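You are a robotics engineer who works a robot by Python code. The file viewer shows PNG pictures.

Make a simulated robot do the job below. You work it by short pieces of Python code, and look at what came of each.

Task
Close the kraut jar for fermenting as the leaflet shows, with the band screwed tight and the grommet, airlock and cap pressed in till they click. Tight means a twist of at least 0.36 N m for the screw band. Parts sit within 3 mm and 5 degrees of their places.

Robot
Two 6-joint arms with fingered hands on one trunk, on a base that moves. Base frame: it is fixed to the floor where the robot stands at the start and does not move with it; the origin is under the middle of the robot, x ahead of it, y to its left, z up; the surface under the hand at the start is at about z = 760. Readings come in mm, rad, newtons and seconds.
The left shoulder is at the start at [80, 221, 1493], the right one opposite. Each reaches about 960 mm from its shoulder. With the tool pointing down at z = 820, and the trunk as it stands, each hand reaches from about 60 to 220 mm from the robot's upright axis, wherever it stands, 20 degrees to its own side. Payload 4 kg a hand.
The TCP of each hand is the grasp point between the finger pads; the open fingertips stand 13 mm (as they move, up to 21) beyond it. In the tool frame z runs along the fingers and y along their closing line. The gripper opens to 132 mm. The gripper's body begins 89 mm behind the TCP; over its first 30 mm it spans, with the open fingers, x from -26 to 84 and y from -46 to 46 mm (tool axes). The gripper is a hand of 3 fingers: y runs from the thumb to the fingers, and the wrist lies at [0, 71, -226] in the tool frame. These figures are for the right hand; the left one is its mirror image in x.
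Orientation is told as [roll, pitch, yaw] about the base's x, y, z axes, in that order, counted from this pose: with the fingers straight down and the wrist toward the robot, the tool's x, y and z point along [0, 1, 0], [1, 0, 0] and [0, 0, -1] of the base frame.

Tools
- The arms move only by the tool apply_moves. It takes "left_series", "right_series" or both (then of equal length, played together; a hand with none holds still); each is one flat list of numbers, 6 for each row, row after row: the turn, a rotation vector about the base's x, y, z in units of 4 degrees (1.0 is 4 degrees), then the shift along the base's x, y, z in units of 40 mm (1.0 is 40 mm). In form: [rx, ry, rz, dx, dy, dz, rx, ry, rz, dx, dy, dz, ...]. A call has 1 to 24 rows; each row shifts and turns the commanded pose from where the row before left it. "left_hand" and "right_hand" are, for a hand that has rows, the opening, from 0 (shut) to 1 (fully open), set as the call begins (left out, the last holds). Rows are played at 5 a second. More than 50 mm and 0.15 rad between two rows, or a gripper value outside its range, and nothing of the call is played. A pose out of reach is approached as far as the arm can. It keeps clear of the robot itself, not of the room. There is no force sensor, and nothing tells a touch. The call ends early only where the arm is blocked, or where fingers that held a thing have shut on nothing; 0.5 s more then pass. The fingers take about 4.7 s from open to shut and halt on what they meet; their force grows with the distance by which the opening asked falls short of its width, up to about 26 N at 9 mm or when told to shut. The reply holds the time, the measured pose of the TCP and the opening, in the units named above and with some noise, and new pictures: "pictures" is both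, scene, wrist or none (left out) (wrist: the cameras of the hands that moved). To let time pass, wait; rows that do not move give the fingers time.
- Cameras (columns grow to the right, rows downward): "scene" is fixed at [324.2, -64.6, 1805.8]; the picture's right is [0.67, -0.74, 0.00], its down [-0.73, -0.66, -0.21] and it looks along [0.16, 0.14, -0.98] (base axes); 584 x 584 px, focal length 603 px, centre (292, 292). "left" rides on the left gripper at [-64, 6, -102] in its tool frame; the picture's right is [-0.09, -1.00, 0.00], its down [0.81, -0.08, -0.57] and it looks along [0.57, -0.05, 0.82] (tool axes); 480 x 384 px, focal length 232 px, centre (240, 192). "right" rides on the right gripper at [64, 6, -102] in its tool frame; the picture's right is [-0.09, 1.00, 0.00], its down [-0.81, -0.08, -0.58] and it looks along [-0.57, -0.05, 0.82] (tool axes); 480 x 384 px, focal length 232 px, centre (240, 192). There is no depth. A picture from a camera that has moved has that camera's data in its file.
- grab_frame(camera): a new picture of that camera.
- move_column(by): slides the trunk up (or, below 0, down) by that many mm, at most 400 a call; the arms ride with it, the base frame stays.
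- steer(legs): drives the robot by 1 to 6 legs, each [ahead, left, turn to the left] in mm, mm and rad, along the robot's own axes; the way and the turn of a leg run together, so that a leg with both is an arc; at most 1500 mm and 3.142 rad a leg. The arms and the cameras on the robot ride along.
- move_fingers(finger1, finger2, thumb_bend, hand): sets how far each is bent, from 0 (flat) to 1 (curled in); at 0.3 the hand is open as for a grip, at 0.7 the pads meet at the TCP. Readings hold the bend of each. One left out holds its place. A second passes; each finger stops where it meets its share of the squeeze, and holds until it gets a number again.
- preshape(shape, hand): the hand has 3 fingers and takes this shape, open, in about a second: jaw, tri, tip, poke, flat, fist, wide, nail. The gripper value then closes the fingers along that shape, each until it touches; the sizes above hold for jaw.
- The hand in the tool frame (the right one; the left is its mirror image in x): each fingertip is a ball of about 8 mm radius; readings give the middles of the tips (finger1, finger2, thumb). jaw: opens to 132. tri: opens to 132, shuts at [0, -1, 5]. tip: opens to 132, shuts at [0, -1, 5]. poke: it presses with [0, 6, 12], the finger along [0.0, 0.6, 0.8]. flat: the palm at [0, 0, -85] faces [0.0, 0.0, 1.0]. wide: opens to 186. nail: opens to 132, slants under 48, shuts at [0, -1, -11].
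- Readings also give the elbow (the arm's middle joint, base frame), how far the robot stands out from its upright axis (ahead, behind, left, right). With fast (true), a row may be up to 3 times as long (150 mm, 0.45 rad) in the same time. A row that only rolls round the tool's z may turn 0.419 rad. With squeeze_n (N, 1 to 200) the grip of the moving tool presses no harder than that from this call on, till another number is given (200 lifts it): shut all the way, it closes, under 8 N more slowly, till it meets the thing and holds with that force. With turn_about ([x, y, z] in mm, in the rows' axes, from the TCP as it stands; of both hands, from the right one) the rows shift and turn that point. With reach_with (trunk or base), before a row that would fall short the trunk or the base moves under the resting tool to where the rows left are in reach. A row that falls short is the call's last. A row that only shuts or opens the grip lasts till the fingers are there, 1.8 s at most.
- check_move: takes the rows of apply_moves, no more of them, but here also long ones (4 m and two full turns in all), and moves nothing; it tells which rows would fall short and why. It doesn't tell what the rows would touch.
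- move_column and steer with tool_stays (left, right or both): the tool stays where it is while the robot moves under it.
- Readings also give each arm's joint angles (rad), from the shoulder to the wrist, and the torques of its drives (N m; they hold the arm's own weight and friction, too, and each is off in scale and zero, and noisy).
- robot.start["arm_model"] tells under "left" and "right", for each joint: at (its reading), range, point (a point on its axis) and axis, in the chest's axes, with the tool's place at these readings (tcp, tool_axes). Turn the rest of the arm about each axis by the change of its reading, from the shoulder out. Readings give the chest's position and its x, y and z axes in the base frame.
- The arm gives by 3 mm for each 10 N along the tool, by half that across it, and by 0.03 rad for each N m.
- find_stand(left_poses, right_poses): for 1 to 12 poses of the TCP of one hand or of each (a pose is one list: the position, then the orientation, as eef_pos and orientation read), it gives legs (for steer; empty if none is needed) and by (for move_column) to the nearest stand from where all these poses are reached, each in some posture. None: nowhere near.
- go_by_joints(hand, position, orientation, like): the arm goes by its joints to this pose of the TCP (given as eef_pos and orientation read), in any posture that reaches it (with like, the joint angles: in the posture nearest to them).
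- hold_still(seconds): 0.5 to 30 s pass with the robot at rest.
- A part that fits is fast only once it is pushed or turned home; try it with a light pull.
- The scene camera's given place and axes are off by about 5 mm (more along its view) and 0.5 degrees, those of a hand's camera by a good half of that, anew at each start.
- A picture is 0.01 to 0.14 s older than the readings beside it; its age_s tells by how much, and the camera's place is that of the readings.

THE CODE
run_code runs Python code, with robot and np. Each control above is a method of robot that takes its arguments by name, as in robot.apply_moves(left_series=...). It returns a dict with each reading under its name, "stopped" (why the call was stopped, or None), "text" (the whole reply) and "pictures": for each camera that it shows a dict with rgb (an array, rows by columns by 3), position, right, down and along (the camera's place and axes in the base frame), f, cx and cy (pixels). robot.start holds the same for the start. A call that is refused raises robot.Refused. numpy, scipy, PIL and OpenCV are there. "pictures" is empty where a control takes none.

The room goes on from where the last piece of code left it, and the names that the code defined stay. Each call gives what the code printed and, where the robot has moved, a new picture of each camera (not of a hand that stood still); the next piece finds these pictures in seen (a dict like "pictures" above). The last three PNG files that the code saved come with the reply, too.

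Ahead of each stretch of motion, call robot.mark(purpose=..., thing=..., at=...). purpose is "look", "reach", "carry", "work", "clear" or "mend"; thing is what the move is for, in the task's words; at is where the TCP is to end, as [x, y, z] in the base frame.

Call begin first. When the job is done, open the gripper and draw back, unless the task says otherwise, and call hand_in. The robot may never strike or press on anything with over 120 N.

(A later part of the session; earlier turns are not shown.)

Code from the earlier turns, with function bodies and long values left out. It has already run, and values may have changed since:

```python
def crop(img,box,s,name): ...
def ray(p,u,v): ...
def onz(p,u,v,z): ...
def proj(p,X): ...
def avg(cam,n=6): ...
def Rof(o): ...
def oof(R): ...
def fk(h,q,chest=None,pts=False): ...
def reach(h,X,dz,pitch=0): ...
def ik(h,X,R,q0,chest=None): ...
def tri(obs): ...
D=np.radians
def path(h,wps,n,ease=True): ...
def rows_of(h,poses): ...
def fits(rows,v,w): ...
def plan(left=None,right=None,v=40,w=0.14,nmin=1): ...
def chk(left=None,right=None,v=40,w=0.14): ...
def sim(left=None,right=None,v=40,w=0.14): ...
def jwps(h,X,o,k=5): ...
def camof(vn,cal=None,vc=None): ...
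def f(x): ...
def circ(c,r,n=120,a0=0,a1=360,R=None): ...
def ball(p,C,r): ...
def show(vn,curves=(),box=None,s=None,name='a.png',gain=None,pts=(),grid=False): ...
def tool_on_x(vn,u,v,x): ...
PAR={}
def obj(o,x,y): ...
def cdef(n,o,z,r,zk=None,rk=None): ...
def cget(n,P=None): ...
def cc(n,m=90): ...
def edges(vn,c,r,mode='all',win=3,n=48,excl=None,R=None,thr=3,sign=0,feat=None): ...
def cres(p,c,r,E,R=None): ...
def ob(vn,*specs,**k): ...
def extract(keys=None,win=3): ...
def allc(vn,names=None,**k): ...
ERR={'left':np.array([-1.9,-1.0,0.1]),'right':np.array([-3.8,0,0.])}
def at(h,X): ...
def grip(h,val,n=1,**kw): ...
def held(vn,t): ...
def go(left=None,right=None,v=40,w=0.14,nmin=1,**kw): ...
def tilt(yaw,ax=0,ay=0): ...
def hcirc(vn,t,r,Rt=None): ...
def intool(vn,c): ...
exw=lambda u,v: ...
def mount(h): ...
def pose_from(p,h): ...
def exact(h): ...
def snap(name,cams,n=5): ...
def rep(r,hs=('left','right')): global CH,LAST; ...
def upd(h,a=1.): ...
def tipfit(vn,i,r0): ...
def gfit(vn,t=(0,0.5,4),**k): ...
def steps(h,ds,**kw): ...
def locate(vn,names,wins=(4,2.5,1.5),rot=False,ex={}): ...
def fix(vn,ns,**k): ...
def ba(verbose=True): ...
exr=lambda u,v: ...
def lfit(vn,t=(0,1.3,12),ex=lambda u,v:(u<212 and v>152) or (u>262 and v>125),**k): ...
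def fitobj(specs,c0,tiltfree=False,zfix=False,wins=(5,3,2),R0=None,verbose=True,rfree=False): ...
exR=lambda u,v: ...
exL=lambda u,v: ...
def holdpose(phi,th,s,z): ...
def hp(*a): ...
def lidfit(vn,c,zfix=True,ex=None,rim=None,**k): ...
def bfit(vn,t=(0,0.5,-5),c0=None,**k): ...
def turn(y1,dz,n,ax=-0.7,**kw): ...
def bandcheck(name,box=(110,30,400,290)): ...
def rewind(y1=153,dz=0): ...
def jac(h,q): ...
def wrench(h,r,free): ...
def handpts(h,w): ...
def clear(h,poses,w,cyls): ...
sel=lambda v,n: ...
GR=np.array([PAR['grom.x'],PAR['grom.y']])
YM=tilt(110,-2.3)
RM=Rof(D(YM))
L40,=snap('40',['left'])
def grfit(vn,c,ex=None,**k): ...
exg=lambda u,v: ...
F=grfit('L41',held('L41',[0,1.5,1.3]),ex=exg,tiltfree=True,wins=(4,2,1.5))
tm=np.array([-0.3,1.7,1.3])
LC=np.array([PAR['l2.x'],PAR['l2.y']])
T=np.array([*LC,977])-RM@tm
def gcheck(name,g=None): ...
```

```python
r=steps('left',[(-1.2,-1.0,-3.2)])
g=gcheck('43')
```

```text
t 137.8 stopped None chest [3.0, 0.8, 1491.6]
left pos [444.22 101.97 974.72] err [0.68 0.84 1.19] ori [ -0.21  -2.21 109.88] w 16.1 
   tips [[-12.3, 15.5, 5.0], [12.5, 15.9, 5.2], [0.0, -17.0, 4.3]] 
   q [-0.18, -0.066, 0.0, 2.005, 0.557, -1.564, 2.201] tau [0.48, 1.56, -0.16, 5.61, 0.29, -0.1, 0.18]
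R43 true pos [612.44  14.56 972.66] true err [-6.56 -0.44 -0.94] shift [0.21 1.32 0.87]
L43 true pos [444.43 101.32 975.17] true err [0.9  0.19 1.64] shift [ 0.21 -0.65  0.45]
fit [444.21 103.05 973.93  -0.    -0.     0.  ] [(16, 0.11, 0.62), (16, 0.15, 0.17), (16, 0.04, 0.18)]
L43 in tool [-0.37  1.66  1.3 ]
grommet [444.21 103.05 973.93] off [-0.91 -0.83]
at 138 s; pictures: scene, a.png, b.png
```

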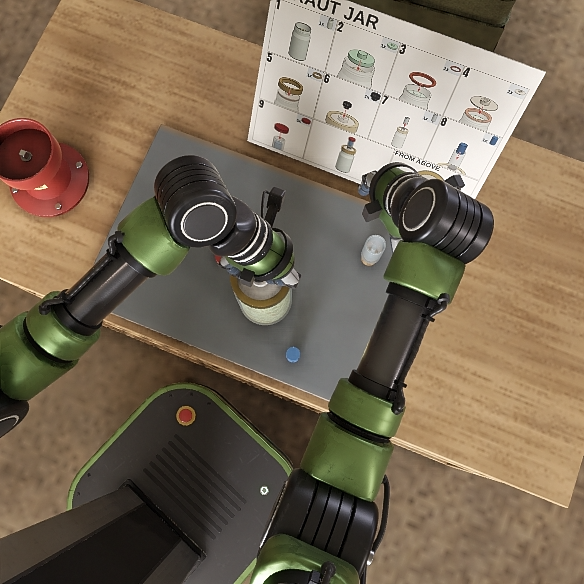

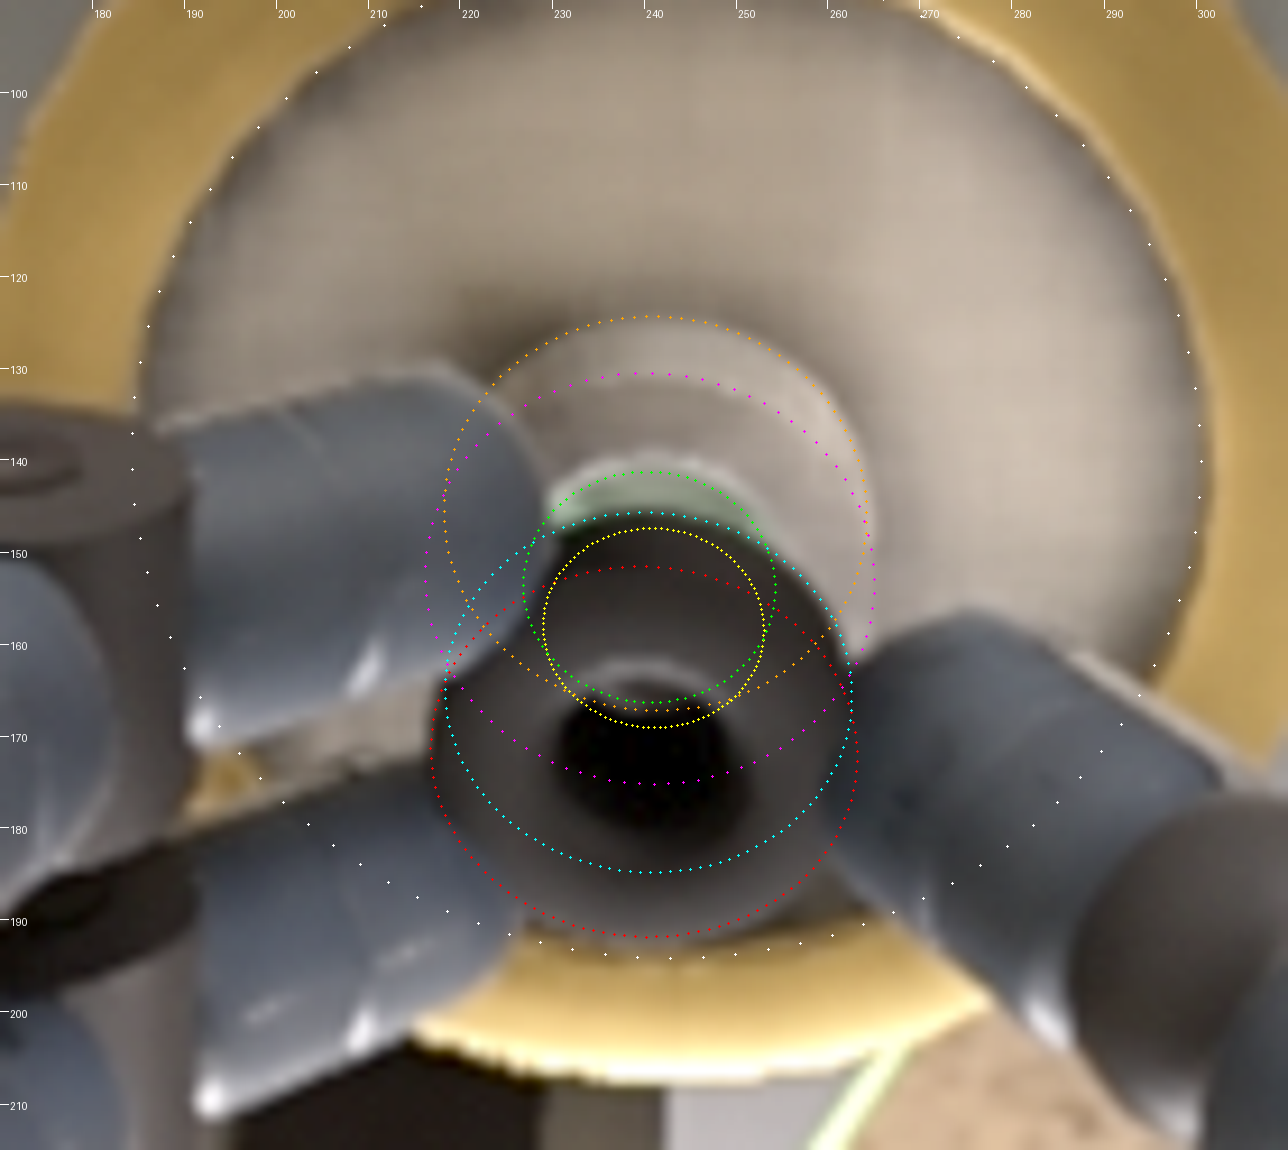

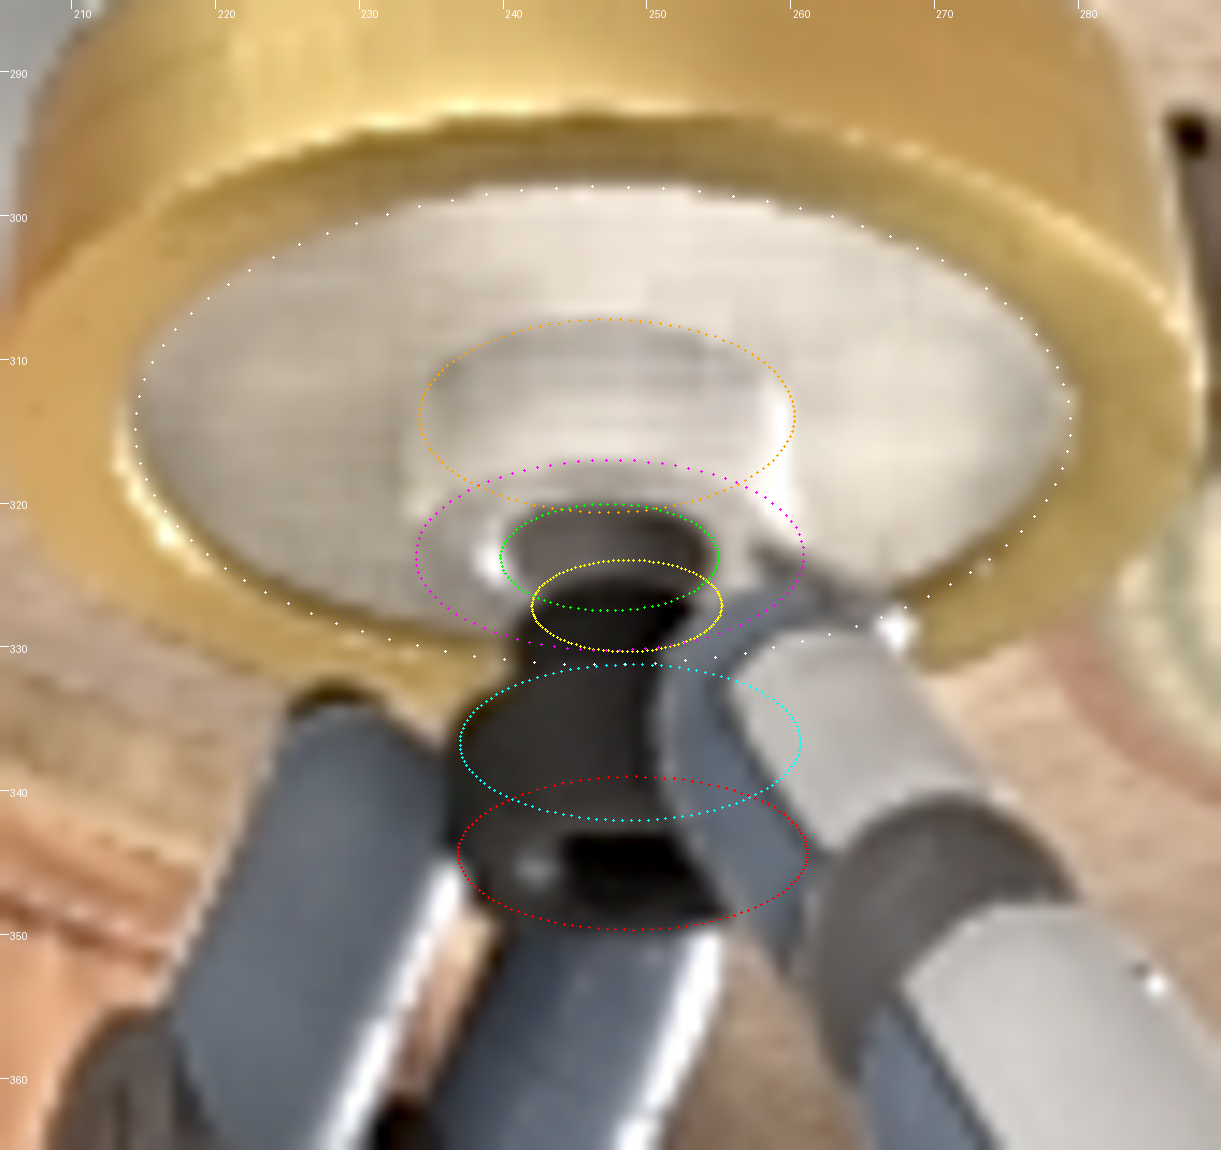

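```python
r=steps('left',[(.6,.5,-1.5),(0,0,-2),(0,0,-2.2),(0,0,-2.2),(0,0,-2)])
g=gcheck('44')
```

```text
t 138.9 stopped None chest [3.8, -0.7, 1493.4]
left pos [445.32 103.03 967.5 ] err [1.18 1.4  3.87] ori [ -0.22  -2.22 109.84] w 16.5 
   tips [[-12.3, 15.5, 5.0], [12.5, 15.6, 5.1], [0.0, -17.0, 4.3]] 
   q [-0.175, -0.07, 0.0, 1.988, 0.56, -1.548, 2.183] tau [1.06, -0.02, -0.87, 3.96, -0.21, -0.24, -0.08]
R44 true pos [612.27  14.3  972.96] true err [-6.73 -0.7  -0.64] shift [0.22 1.43 0.96]
L44 true pos [445.18 102.74 968.27] true err [1.05 1.11 4.64] shift [-0.14 -0.29  0.77]
fit [444.53 103.88 967.04  -0.    -0.     0.  ] [(20, -0.18, 0.34), (15, 0.44, 0.42), (16, -0.07, 0.24)]
L44 in tool [0.23 1.24 1.28]
grommet [444.53 103.88 967.04] off [-0.59  0.  ]
at 139 s; pictures: scene, left, a.png, b.png
```

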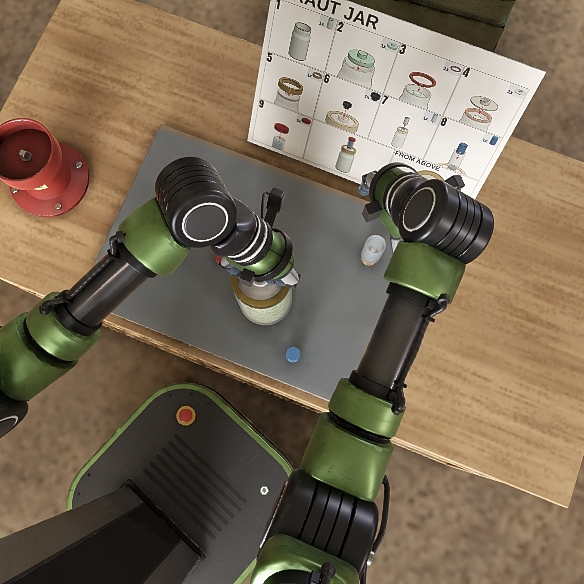

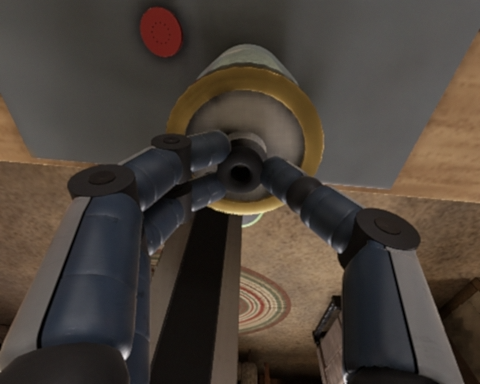

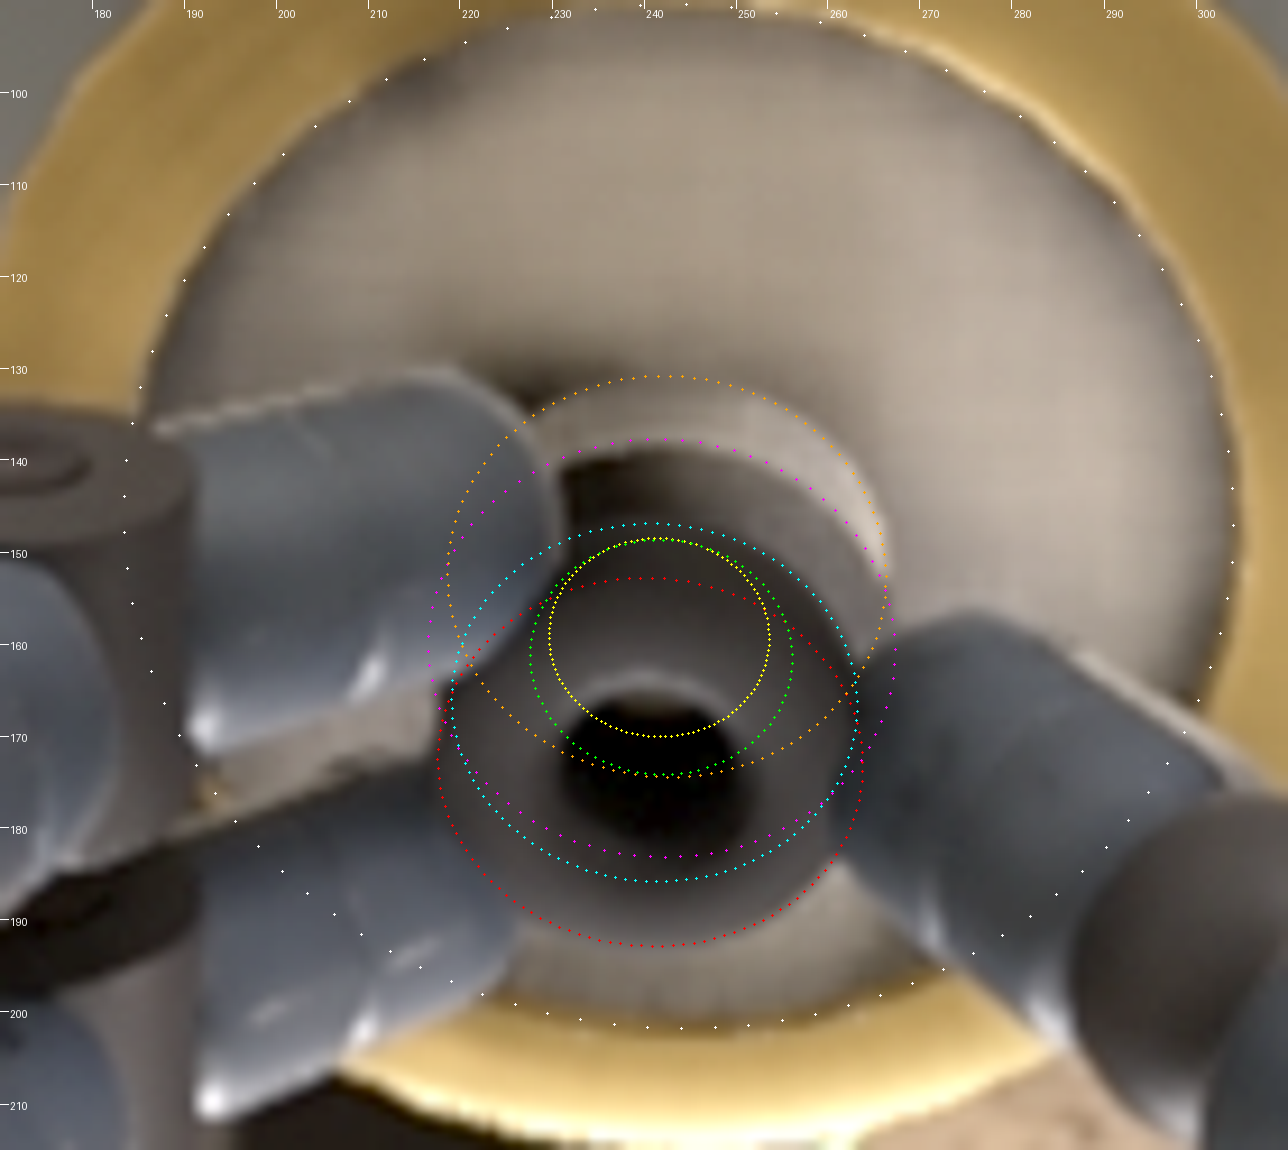

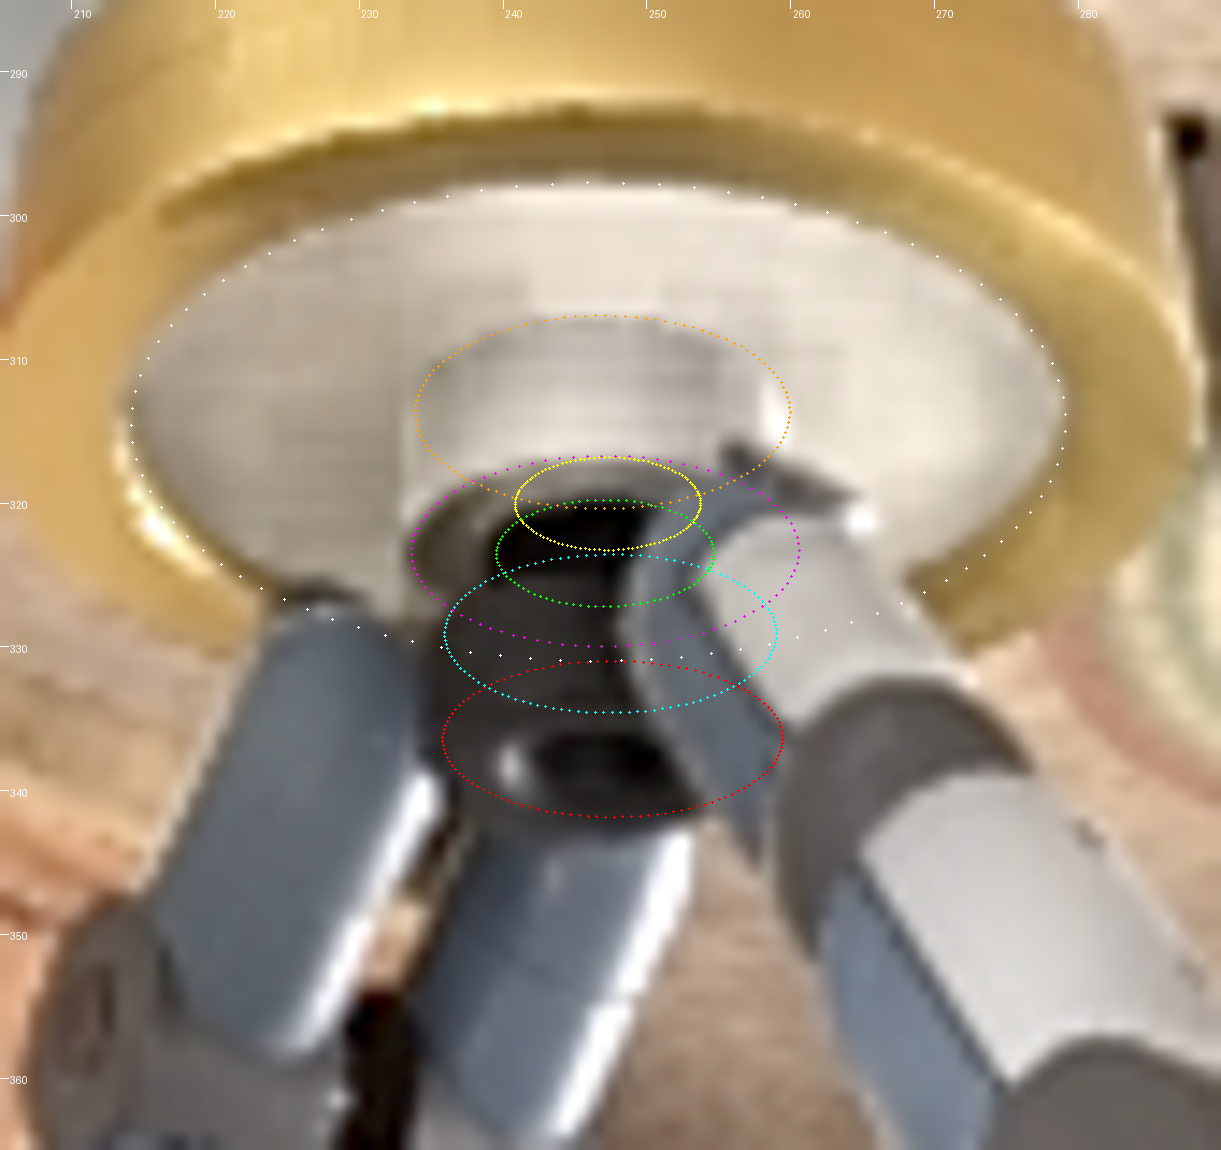

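```python
robot.mark(purpose='work',thing='grommet',at=[445.4,102.5,963])
r=steps('left',[(0,0,0),(0,0,0),(0,-.1,-1.3),(0,-.1,-1.3),(0,0,-1.3),(0,0,-1.3),(0,0,-1.3)],squeeze_n=18,left_hand=0.0)
FREE110=[0.9,1.8,-0.3,5.4,0.38,-0.15,0.12]
print(wrench('left',r,FREE110))
g=gcheck('45')
```

```text
t 140.5 stopped None chest [3.5, -0.7, 1493.4]
left pos [446.49 101.65 963.45] err [2.36 0.22 6.32] ori [ -0.36  -2.05 109.92] w 17.3 
   tips [[-12.1, 14.1, 5.6], [12.5, 15.6, 5.1], [0.8, -16.2, 2.7]] 
   q [-0.175, -0.073, 0.0, 1.974, 0.56, -1.532, 2.176] tau [1.0, -0.33, -1.43, 1.9, -0.24, -0.46, 0.0]
[ 3.91 -0.3  -8.91  0.24  0.78 -0.25]
R45 true pos [612.17  14.29 973.03] true err [-6.83 -0.71 -0.57] shift [0.2  1.32 0.85]
L45 true pos [445.12 102.33 963.14] true err [0.98 0.9  6.01] shift [-1.37  0.68 -0.31]
fit [443.7  103.63 961.9   -0.     0.     0.  ] [(24, 0.28, 0.32), (14, 0.48, 0.41), (13, 0.71, 0.9)]
L45 in tool [0.9  1.66 1.29]
grommet [443.7  103.63 961.9 ] off [-1.42 -0.25]
at 140 s; pictures: scene, left, a.png, b.png
```

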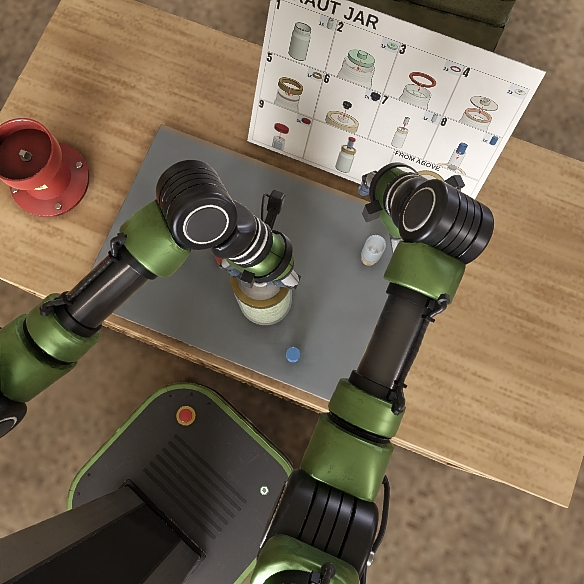

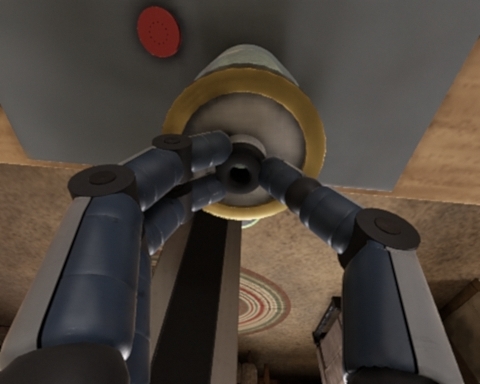

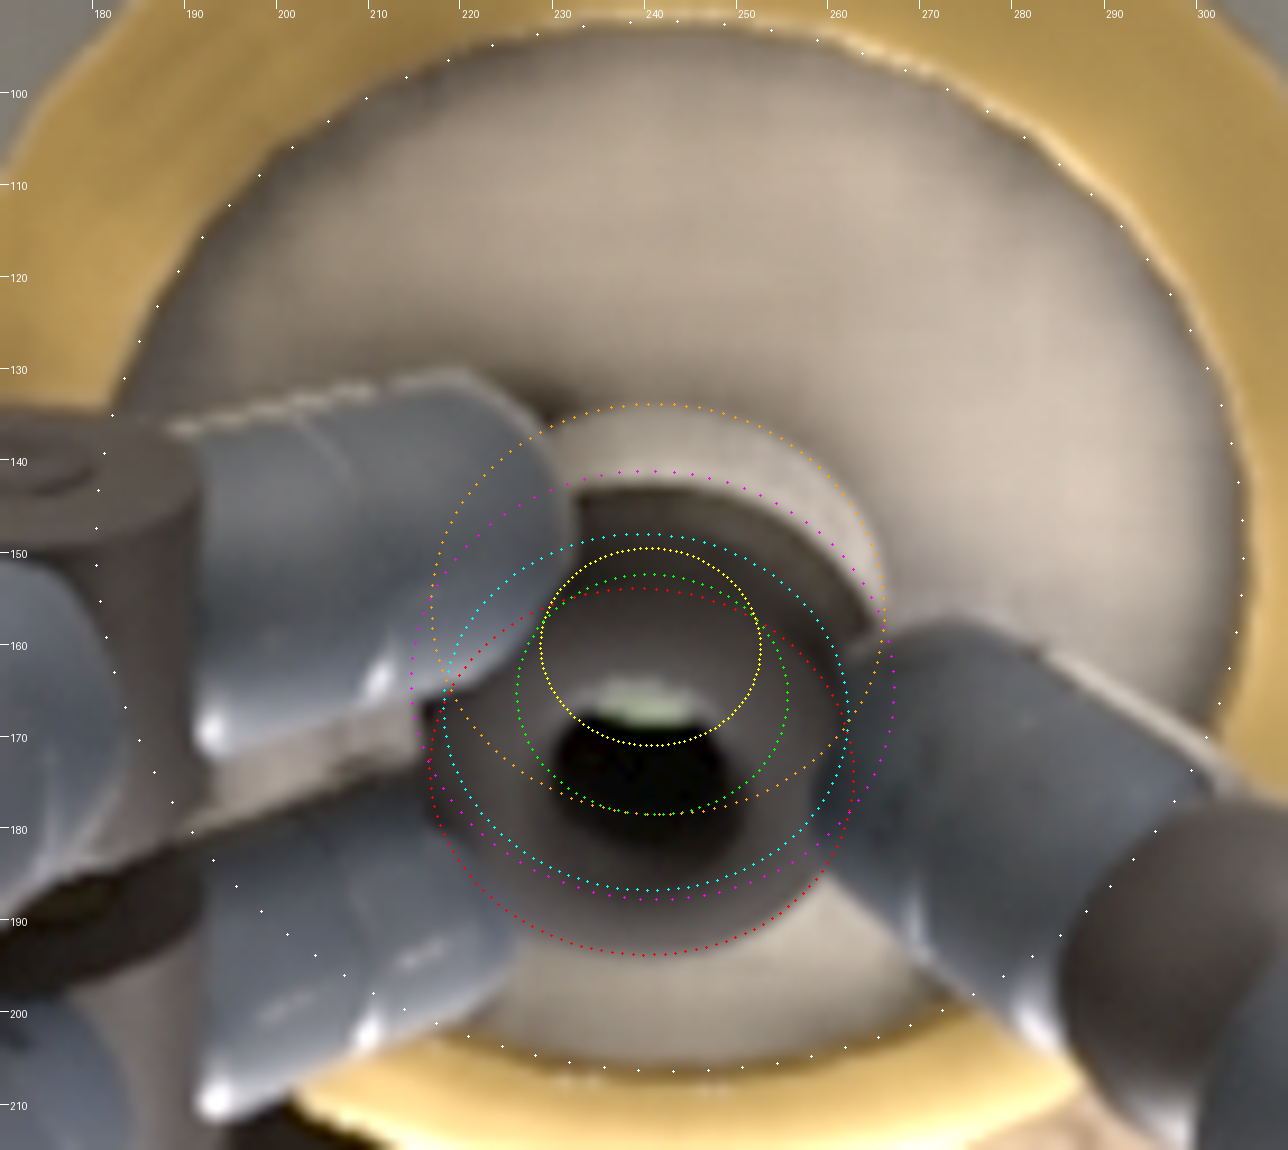

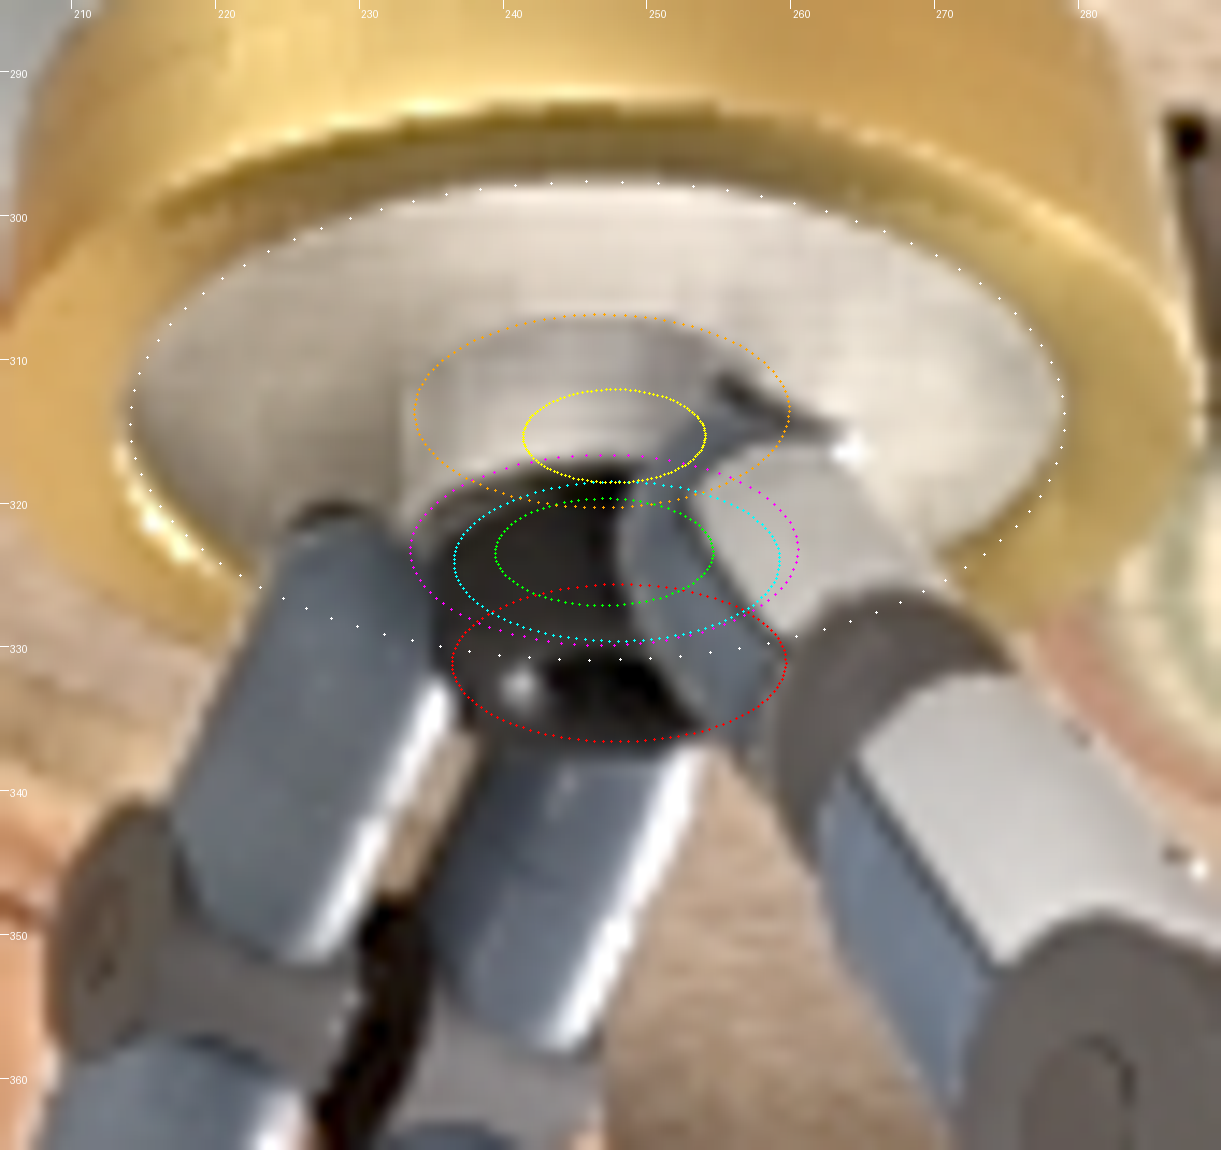

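```python
r=steps('left',[(0,0,-1.2),(0,0,-1.2),(0,0,-1.1)])
print(wrench('left',r,FREE110))
g=gcheck('46')
def gz(name):
    vl,vr='L'+name,'R'+name
    return fitobj([(vl,0,11.8,'far',dict(n=60,excl=exg,thr=1)),(vr,0,11.8,'far',dict(n=60,excl=lambda u,v:u>252 or u<237)),(vr,-.5,5.2,'near',dict(n=30,excl=lambda u,v:u>249 or u<243,win=1.5,thr=1))],[*LC,962.8],wins=(2.5,1.5))
for n in('45','46'): F=gz(n)
```

```text
t 141.3 stopped None chest [1.6, 0.3, 1492.6]
left pos [445.35 102.25 960.61] err [1.21 0.82 6.98] ori [ -0.32  -1.9  110.03] w 17.4 
   tips [[-12.1, 14.1, 5.6], [12.5, 15.6, 5.1], [-0.1, -13.9, 3.3]] 
   q [-0.175, -0.072, 0.0, 1.97, 0.56, -1.529, 2.175] tau [1.17, -2.69, -0.48, 0.28, -0.53, -0.23, -0.02]
[  2.16  -0.08 -14.73   0.05   0.01   0.05]
R46 true pos [611.65  14.17 972.94] true err [-7.35 -0.83 -0.66] shift [-0.41  0.05  0.36]
L46 true pos [445.51 102.39 962.75] true err [1.38 0.96 9.12] shift [0.16 0.13 2.14]
fit [444.15 104.09 961.51  -0.    -0.    -0.  ] [(8, -0.31, 0.67), (14, 0.03, 0.12), (15, 0.55, 0.69)]
L46 in tool [0.71 2.03 1.31]
grommet [444.15 104.09 961.51] off [-0.97  0.21]
fit [444.6  104.07 963.68  -0.    -0.    -0.  ] [(14, 0.01, 0.2), (13, -0.24, 0.3), (6, -0.29, 0.08)]
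fit [444.36 104.19 963.16  -0.    -0.    -0.  ] [(15, 0.02, 0.06), (11, -0.31, 0.51), (6, -0.45, 0.18)]
at 141 s; pictures: scene, a.png, b.png
```

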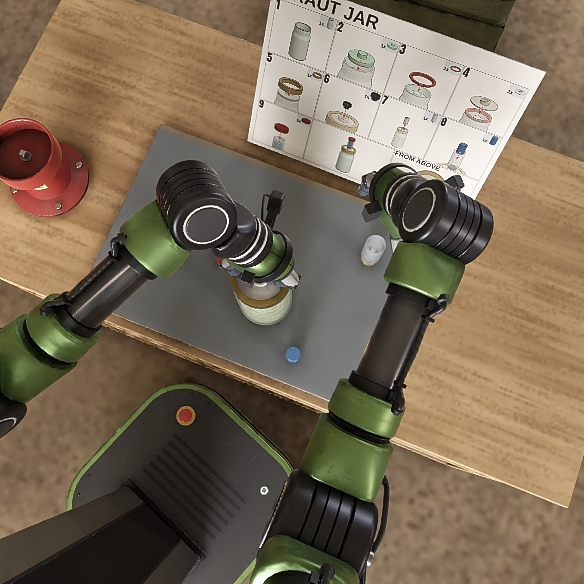

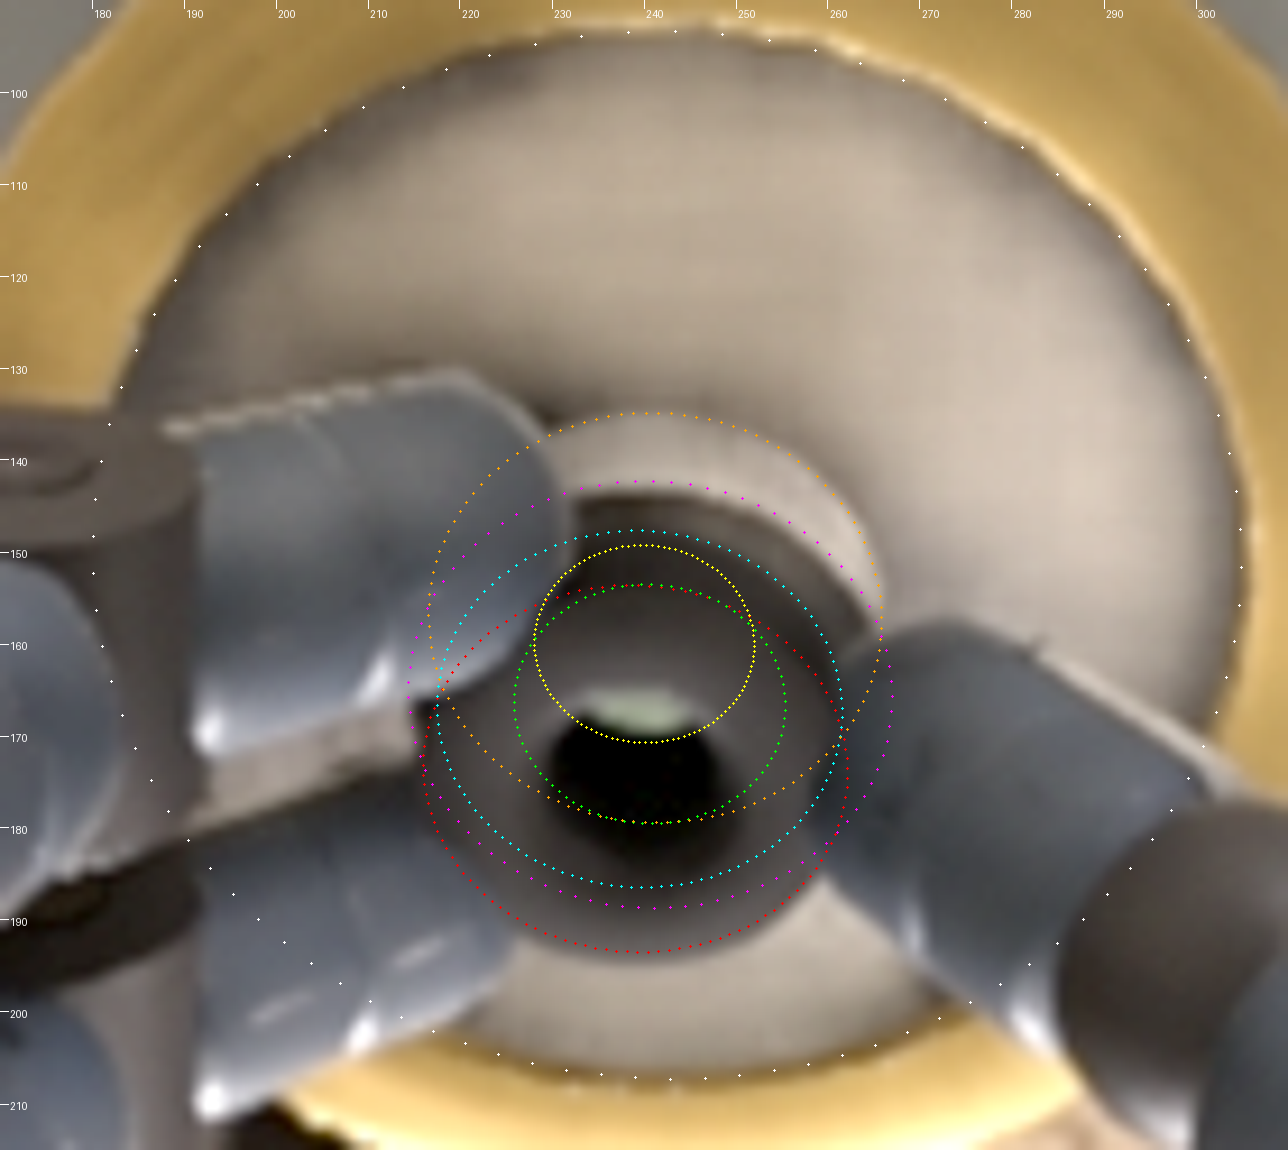

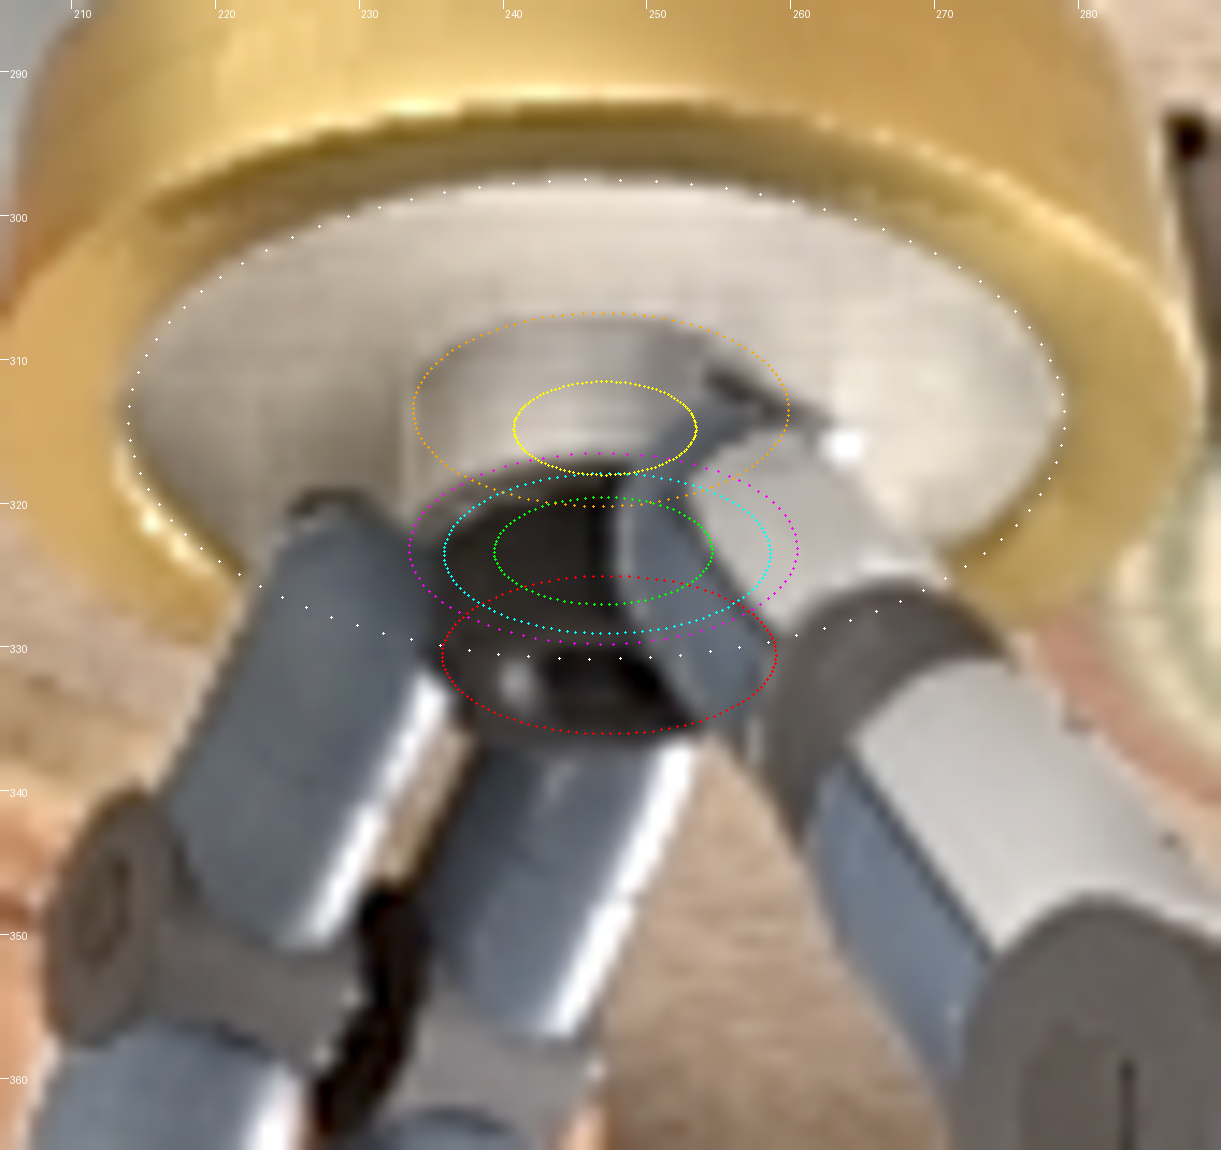

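```python
r=steps('left',[(0,0,3),(0,0,3),(0,0,2.2),(0,0,1.2),(0,0,.8)])
print(wrench('left',r,FREE110))
g=gcheck('47'); F=gz('47')
```

```text
t 142.6 stopped None chest [3.6, -0.6, 1492.5]
left pos [444.91 102.43 965.91] err [0.77 1.   2.08] ori [ -0.22  -2.21 109.82] w 17.4 
   tips [[-12.2, 14.8, 4.9], [12.5, 15.6, 5.1], [-0.1, -13.9, 3.3]] 
   q [-0.176, -0.073, 0.0, 1.986, 0.56, -1.545, 2.183] tau [1.96, 1.65, -0.22, 5.54, 0.24, -0.4, 0.17]
[-0.23  3.26  0.95 -0.49  0.18 -0.09]
R47 true pos [612.65  13.96 972.59] true err [-6.35 -1.04 -1.01] shift [-1.16  0.62 -0.73]
L47 true pos [444.72 102.18 966.4 ] true err [0.58 0.76 2.57] shift [-0.19 -0.24  0.49]
fit [443.16 104.   965.17  -0.    -0.     0.  ] [(24, -0.12, 0.29), (12, 0.75, 0.42), (16, -0.07, 0.33)]
L47 in tool [0.86 2.19 1.31]
grommet [443.16 104.   965.17] off [-1.96  0.12]
fit [442.54 104.94 961.99  -0.    -0.    -0.  ] [(12, 0.01, 0.56), (3, -0.12, 0.47), (2, -0.56, 0.14)]
at 143 s; pictures: scene, left, a.png, b.png
```

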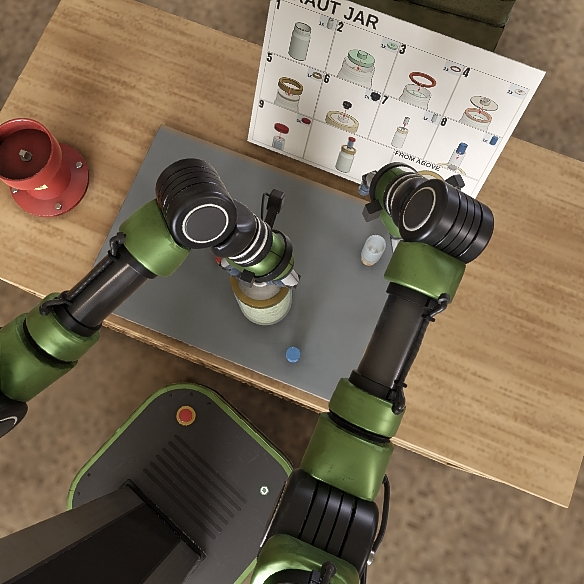

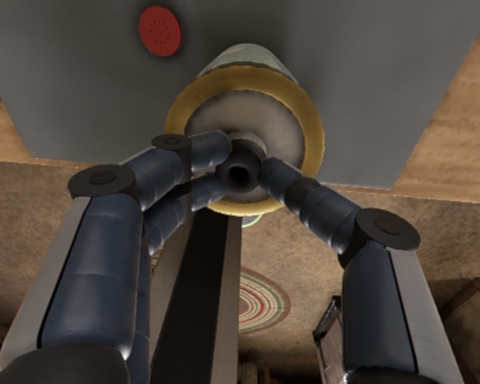

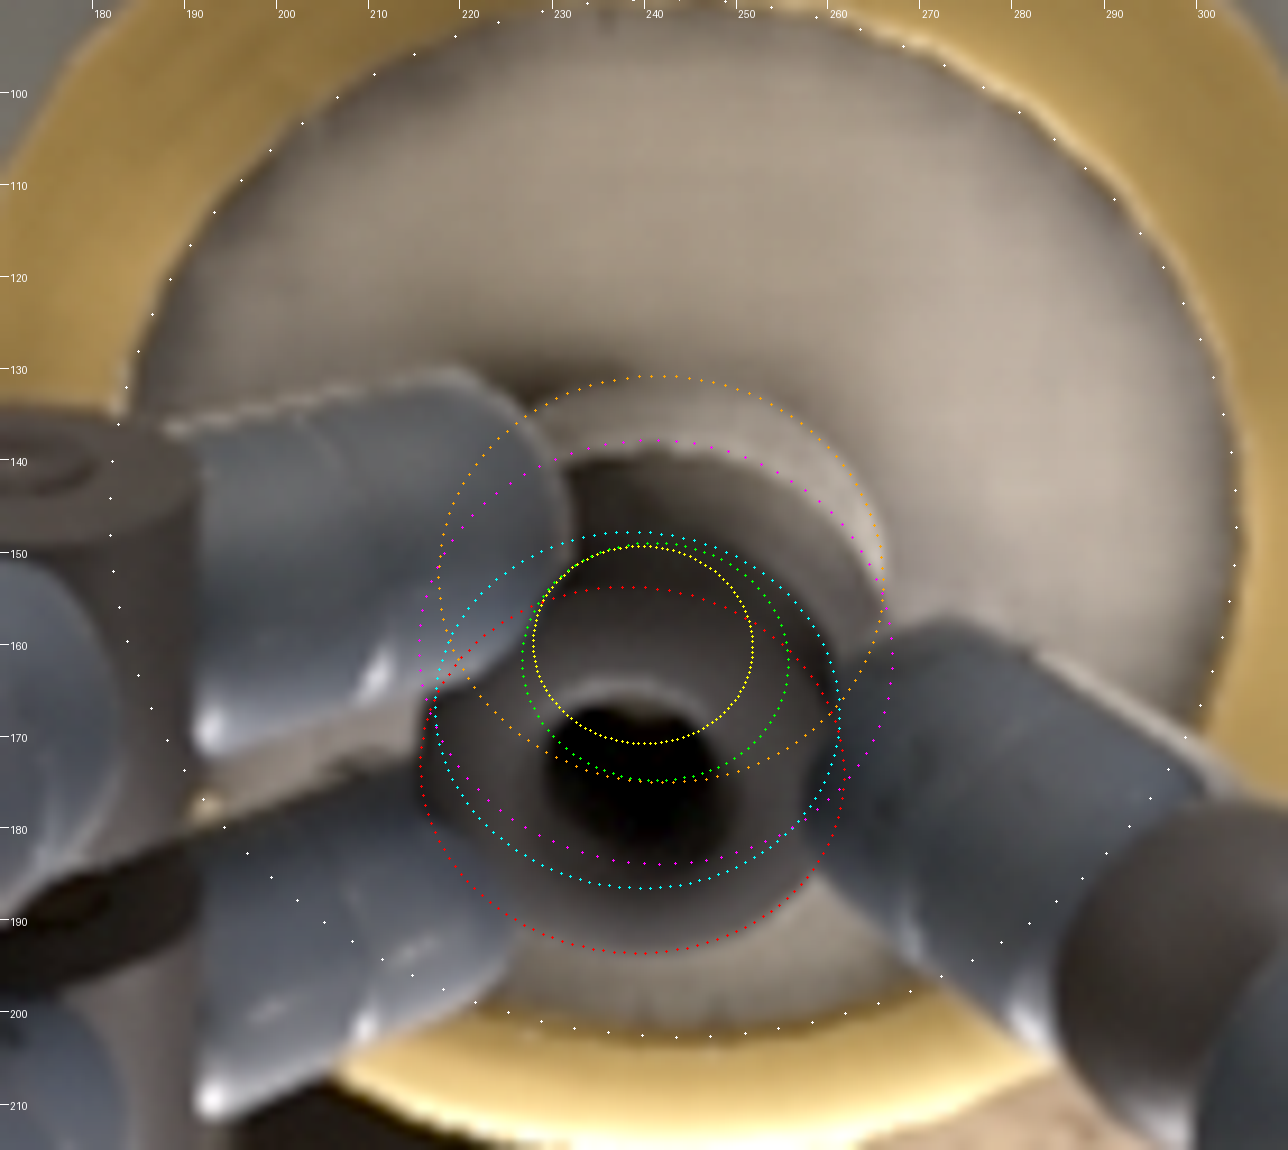

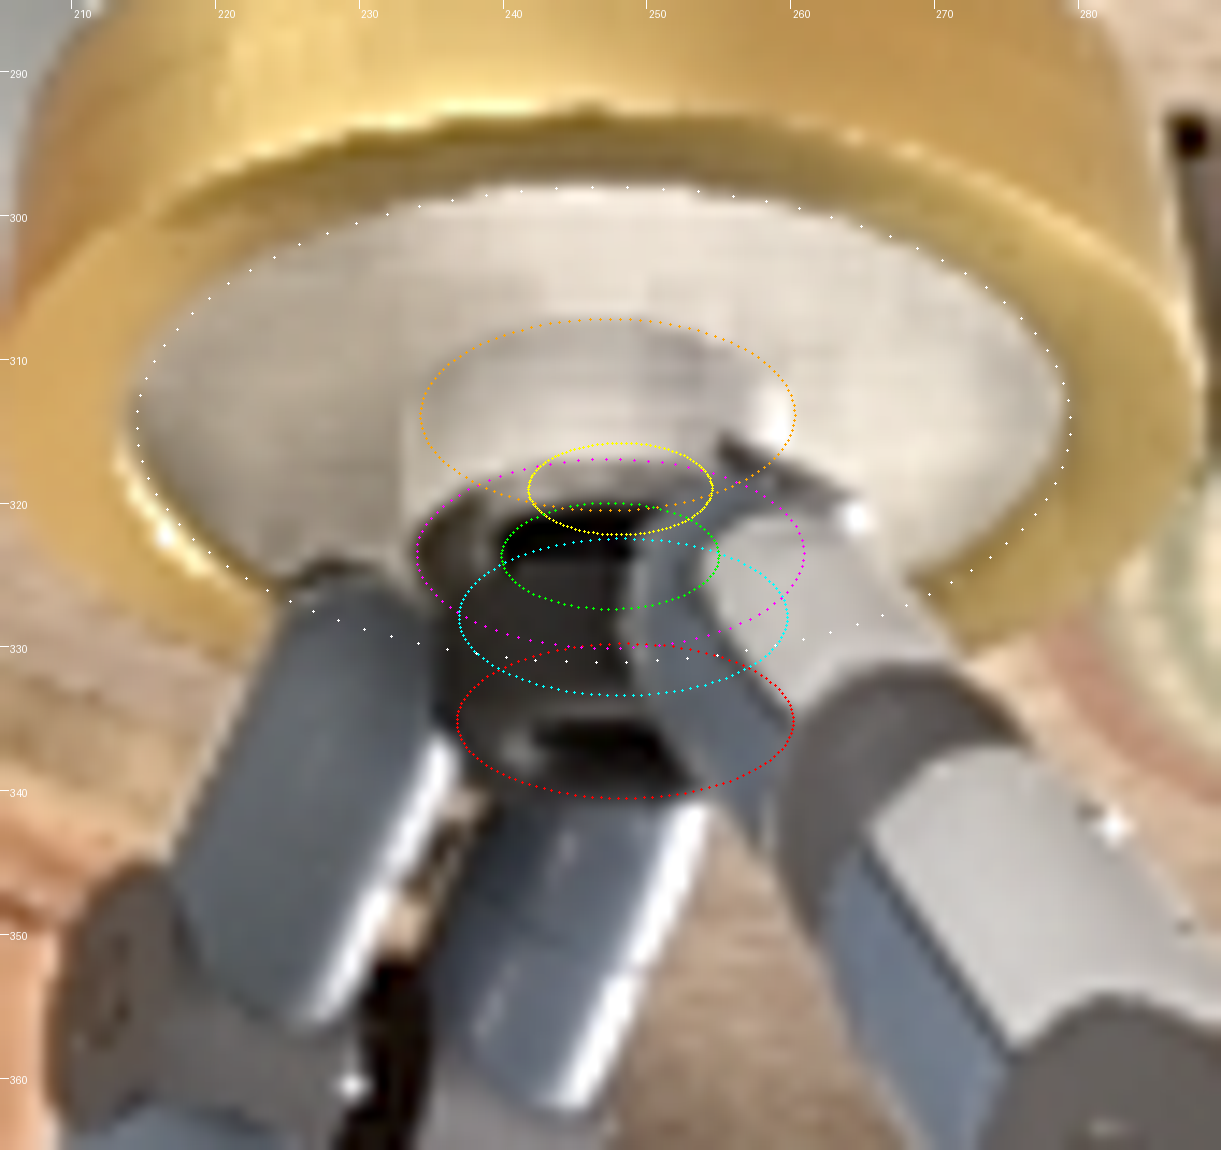

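```python
robot.mark(purpose='mend',thing='grommet',at=[445.4,102.5,964])
r=steps('left',[(0.2,0,3.5),(0.2,0,3.5),(0,0,0),(0,0,-2),(0,0,-2.5),(0,0,-2.5),(0,0,-2)],squeeze_n=8,left_hand=0.0)
print(wrench('left',r,FREE110))
r=grip('left',0.21)
g=gcheck('48',g=np.array([*LC,964.]))
def gz(name,z0=963.5):
    vl,vr='L'+name,'R'+name
    return fitobj([(vl,0,11.8,'far',dict(n=60,excl=exg,thr=1)),(vr,0,11.8,'far',dict(n=60,excl=lambda u,v:u>252 or u<237)),(vr,-.5,5.2,'near',dict(n=30,excl=lambda u,v:u>249 or u<243,win=1.5,thr=1))],[*LC,z0],wins=(2.5,1.5))
F=gz('48')
```

```text
t 144.4 stopped None chest [3.3, -0.5, 1492.5]
left pos [445.22 102.76 964.41] err [0.68 1.33 2.57] ori [ -0.31  -2.16 109.87] w 15.5 
   tips [[-12.2, 14.8, 4.9], [12.5, 15.6, 5.1], [-0.8, -16.7, 4.0]] 
   q [-0.175, -0.072, 0.0, 1.981, 0.56, -1.541, 2.18] tau [2.79, 1.7, -0.99, 4.78, 0.11, -0.25, 0.07]
[ 2.35  5.11 -1.33 -0.95  0.52 -0.25]
t 145.6 stopped None chest [3.3, -0.4, 1492.5]
left pos [445.33 103.2  964.09] err [0.79 1.77 2.26] ori [ -0.33  -2.18 109.87] w 27.1 
   tips [[-12.2, 21.9, 5.1], [12.2, 21.9, 4.6], [0.0, -23.4, 4.7]] 
   q [-0.173, -0.072, 0.0, 1.981, 0.56, -1.541, 2.18] tau [1.28, 2.82, 0.23, 5.06, 0.34, -0.16, 0.15]
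R48 true pos [612.68  13.86 972.66] true err [-6.32 -1.14 -0.94] shift [-1.23  0.63 -0.86]
L48 true pos [445.02 103.22 964.71] true err [0.48 1.79 2.88] shift [-0.31  0.01  0.63]
fit [444.9  104.14 964.     0.    -0.     0.  ] [(22, -0.02, 0.48), (17, 0.29, 0.18), (9, 0.04, 0.38)]
L48 in tool [-0.2   0.89  0.75]
grommet [444.9  104.14 964.  ] off [-0.22  0.27]
fit [444.91 104.3  964.19   0.    -0.     0.  ] [(13, 0.01, 0.08), (13, -0.06, 0.47), (6, -0.04, 0.14)]
at 146 s; pictures: scene, left, a.png, b.png
```

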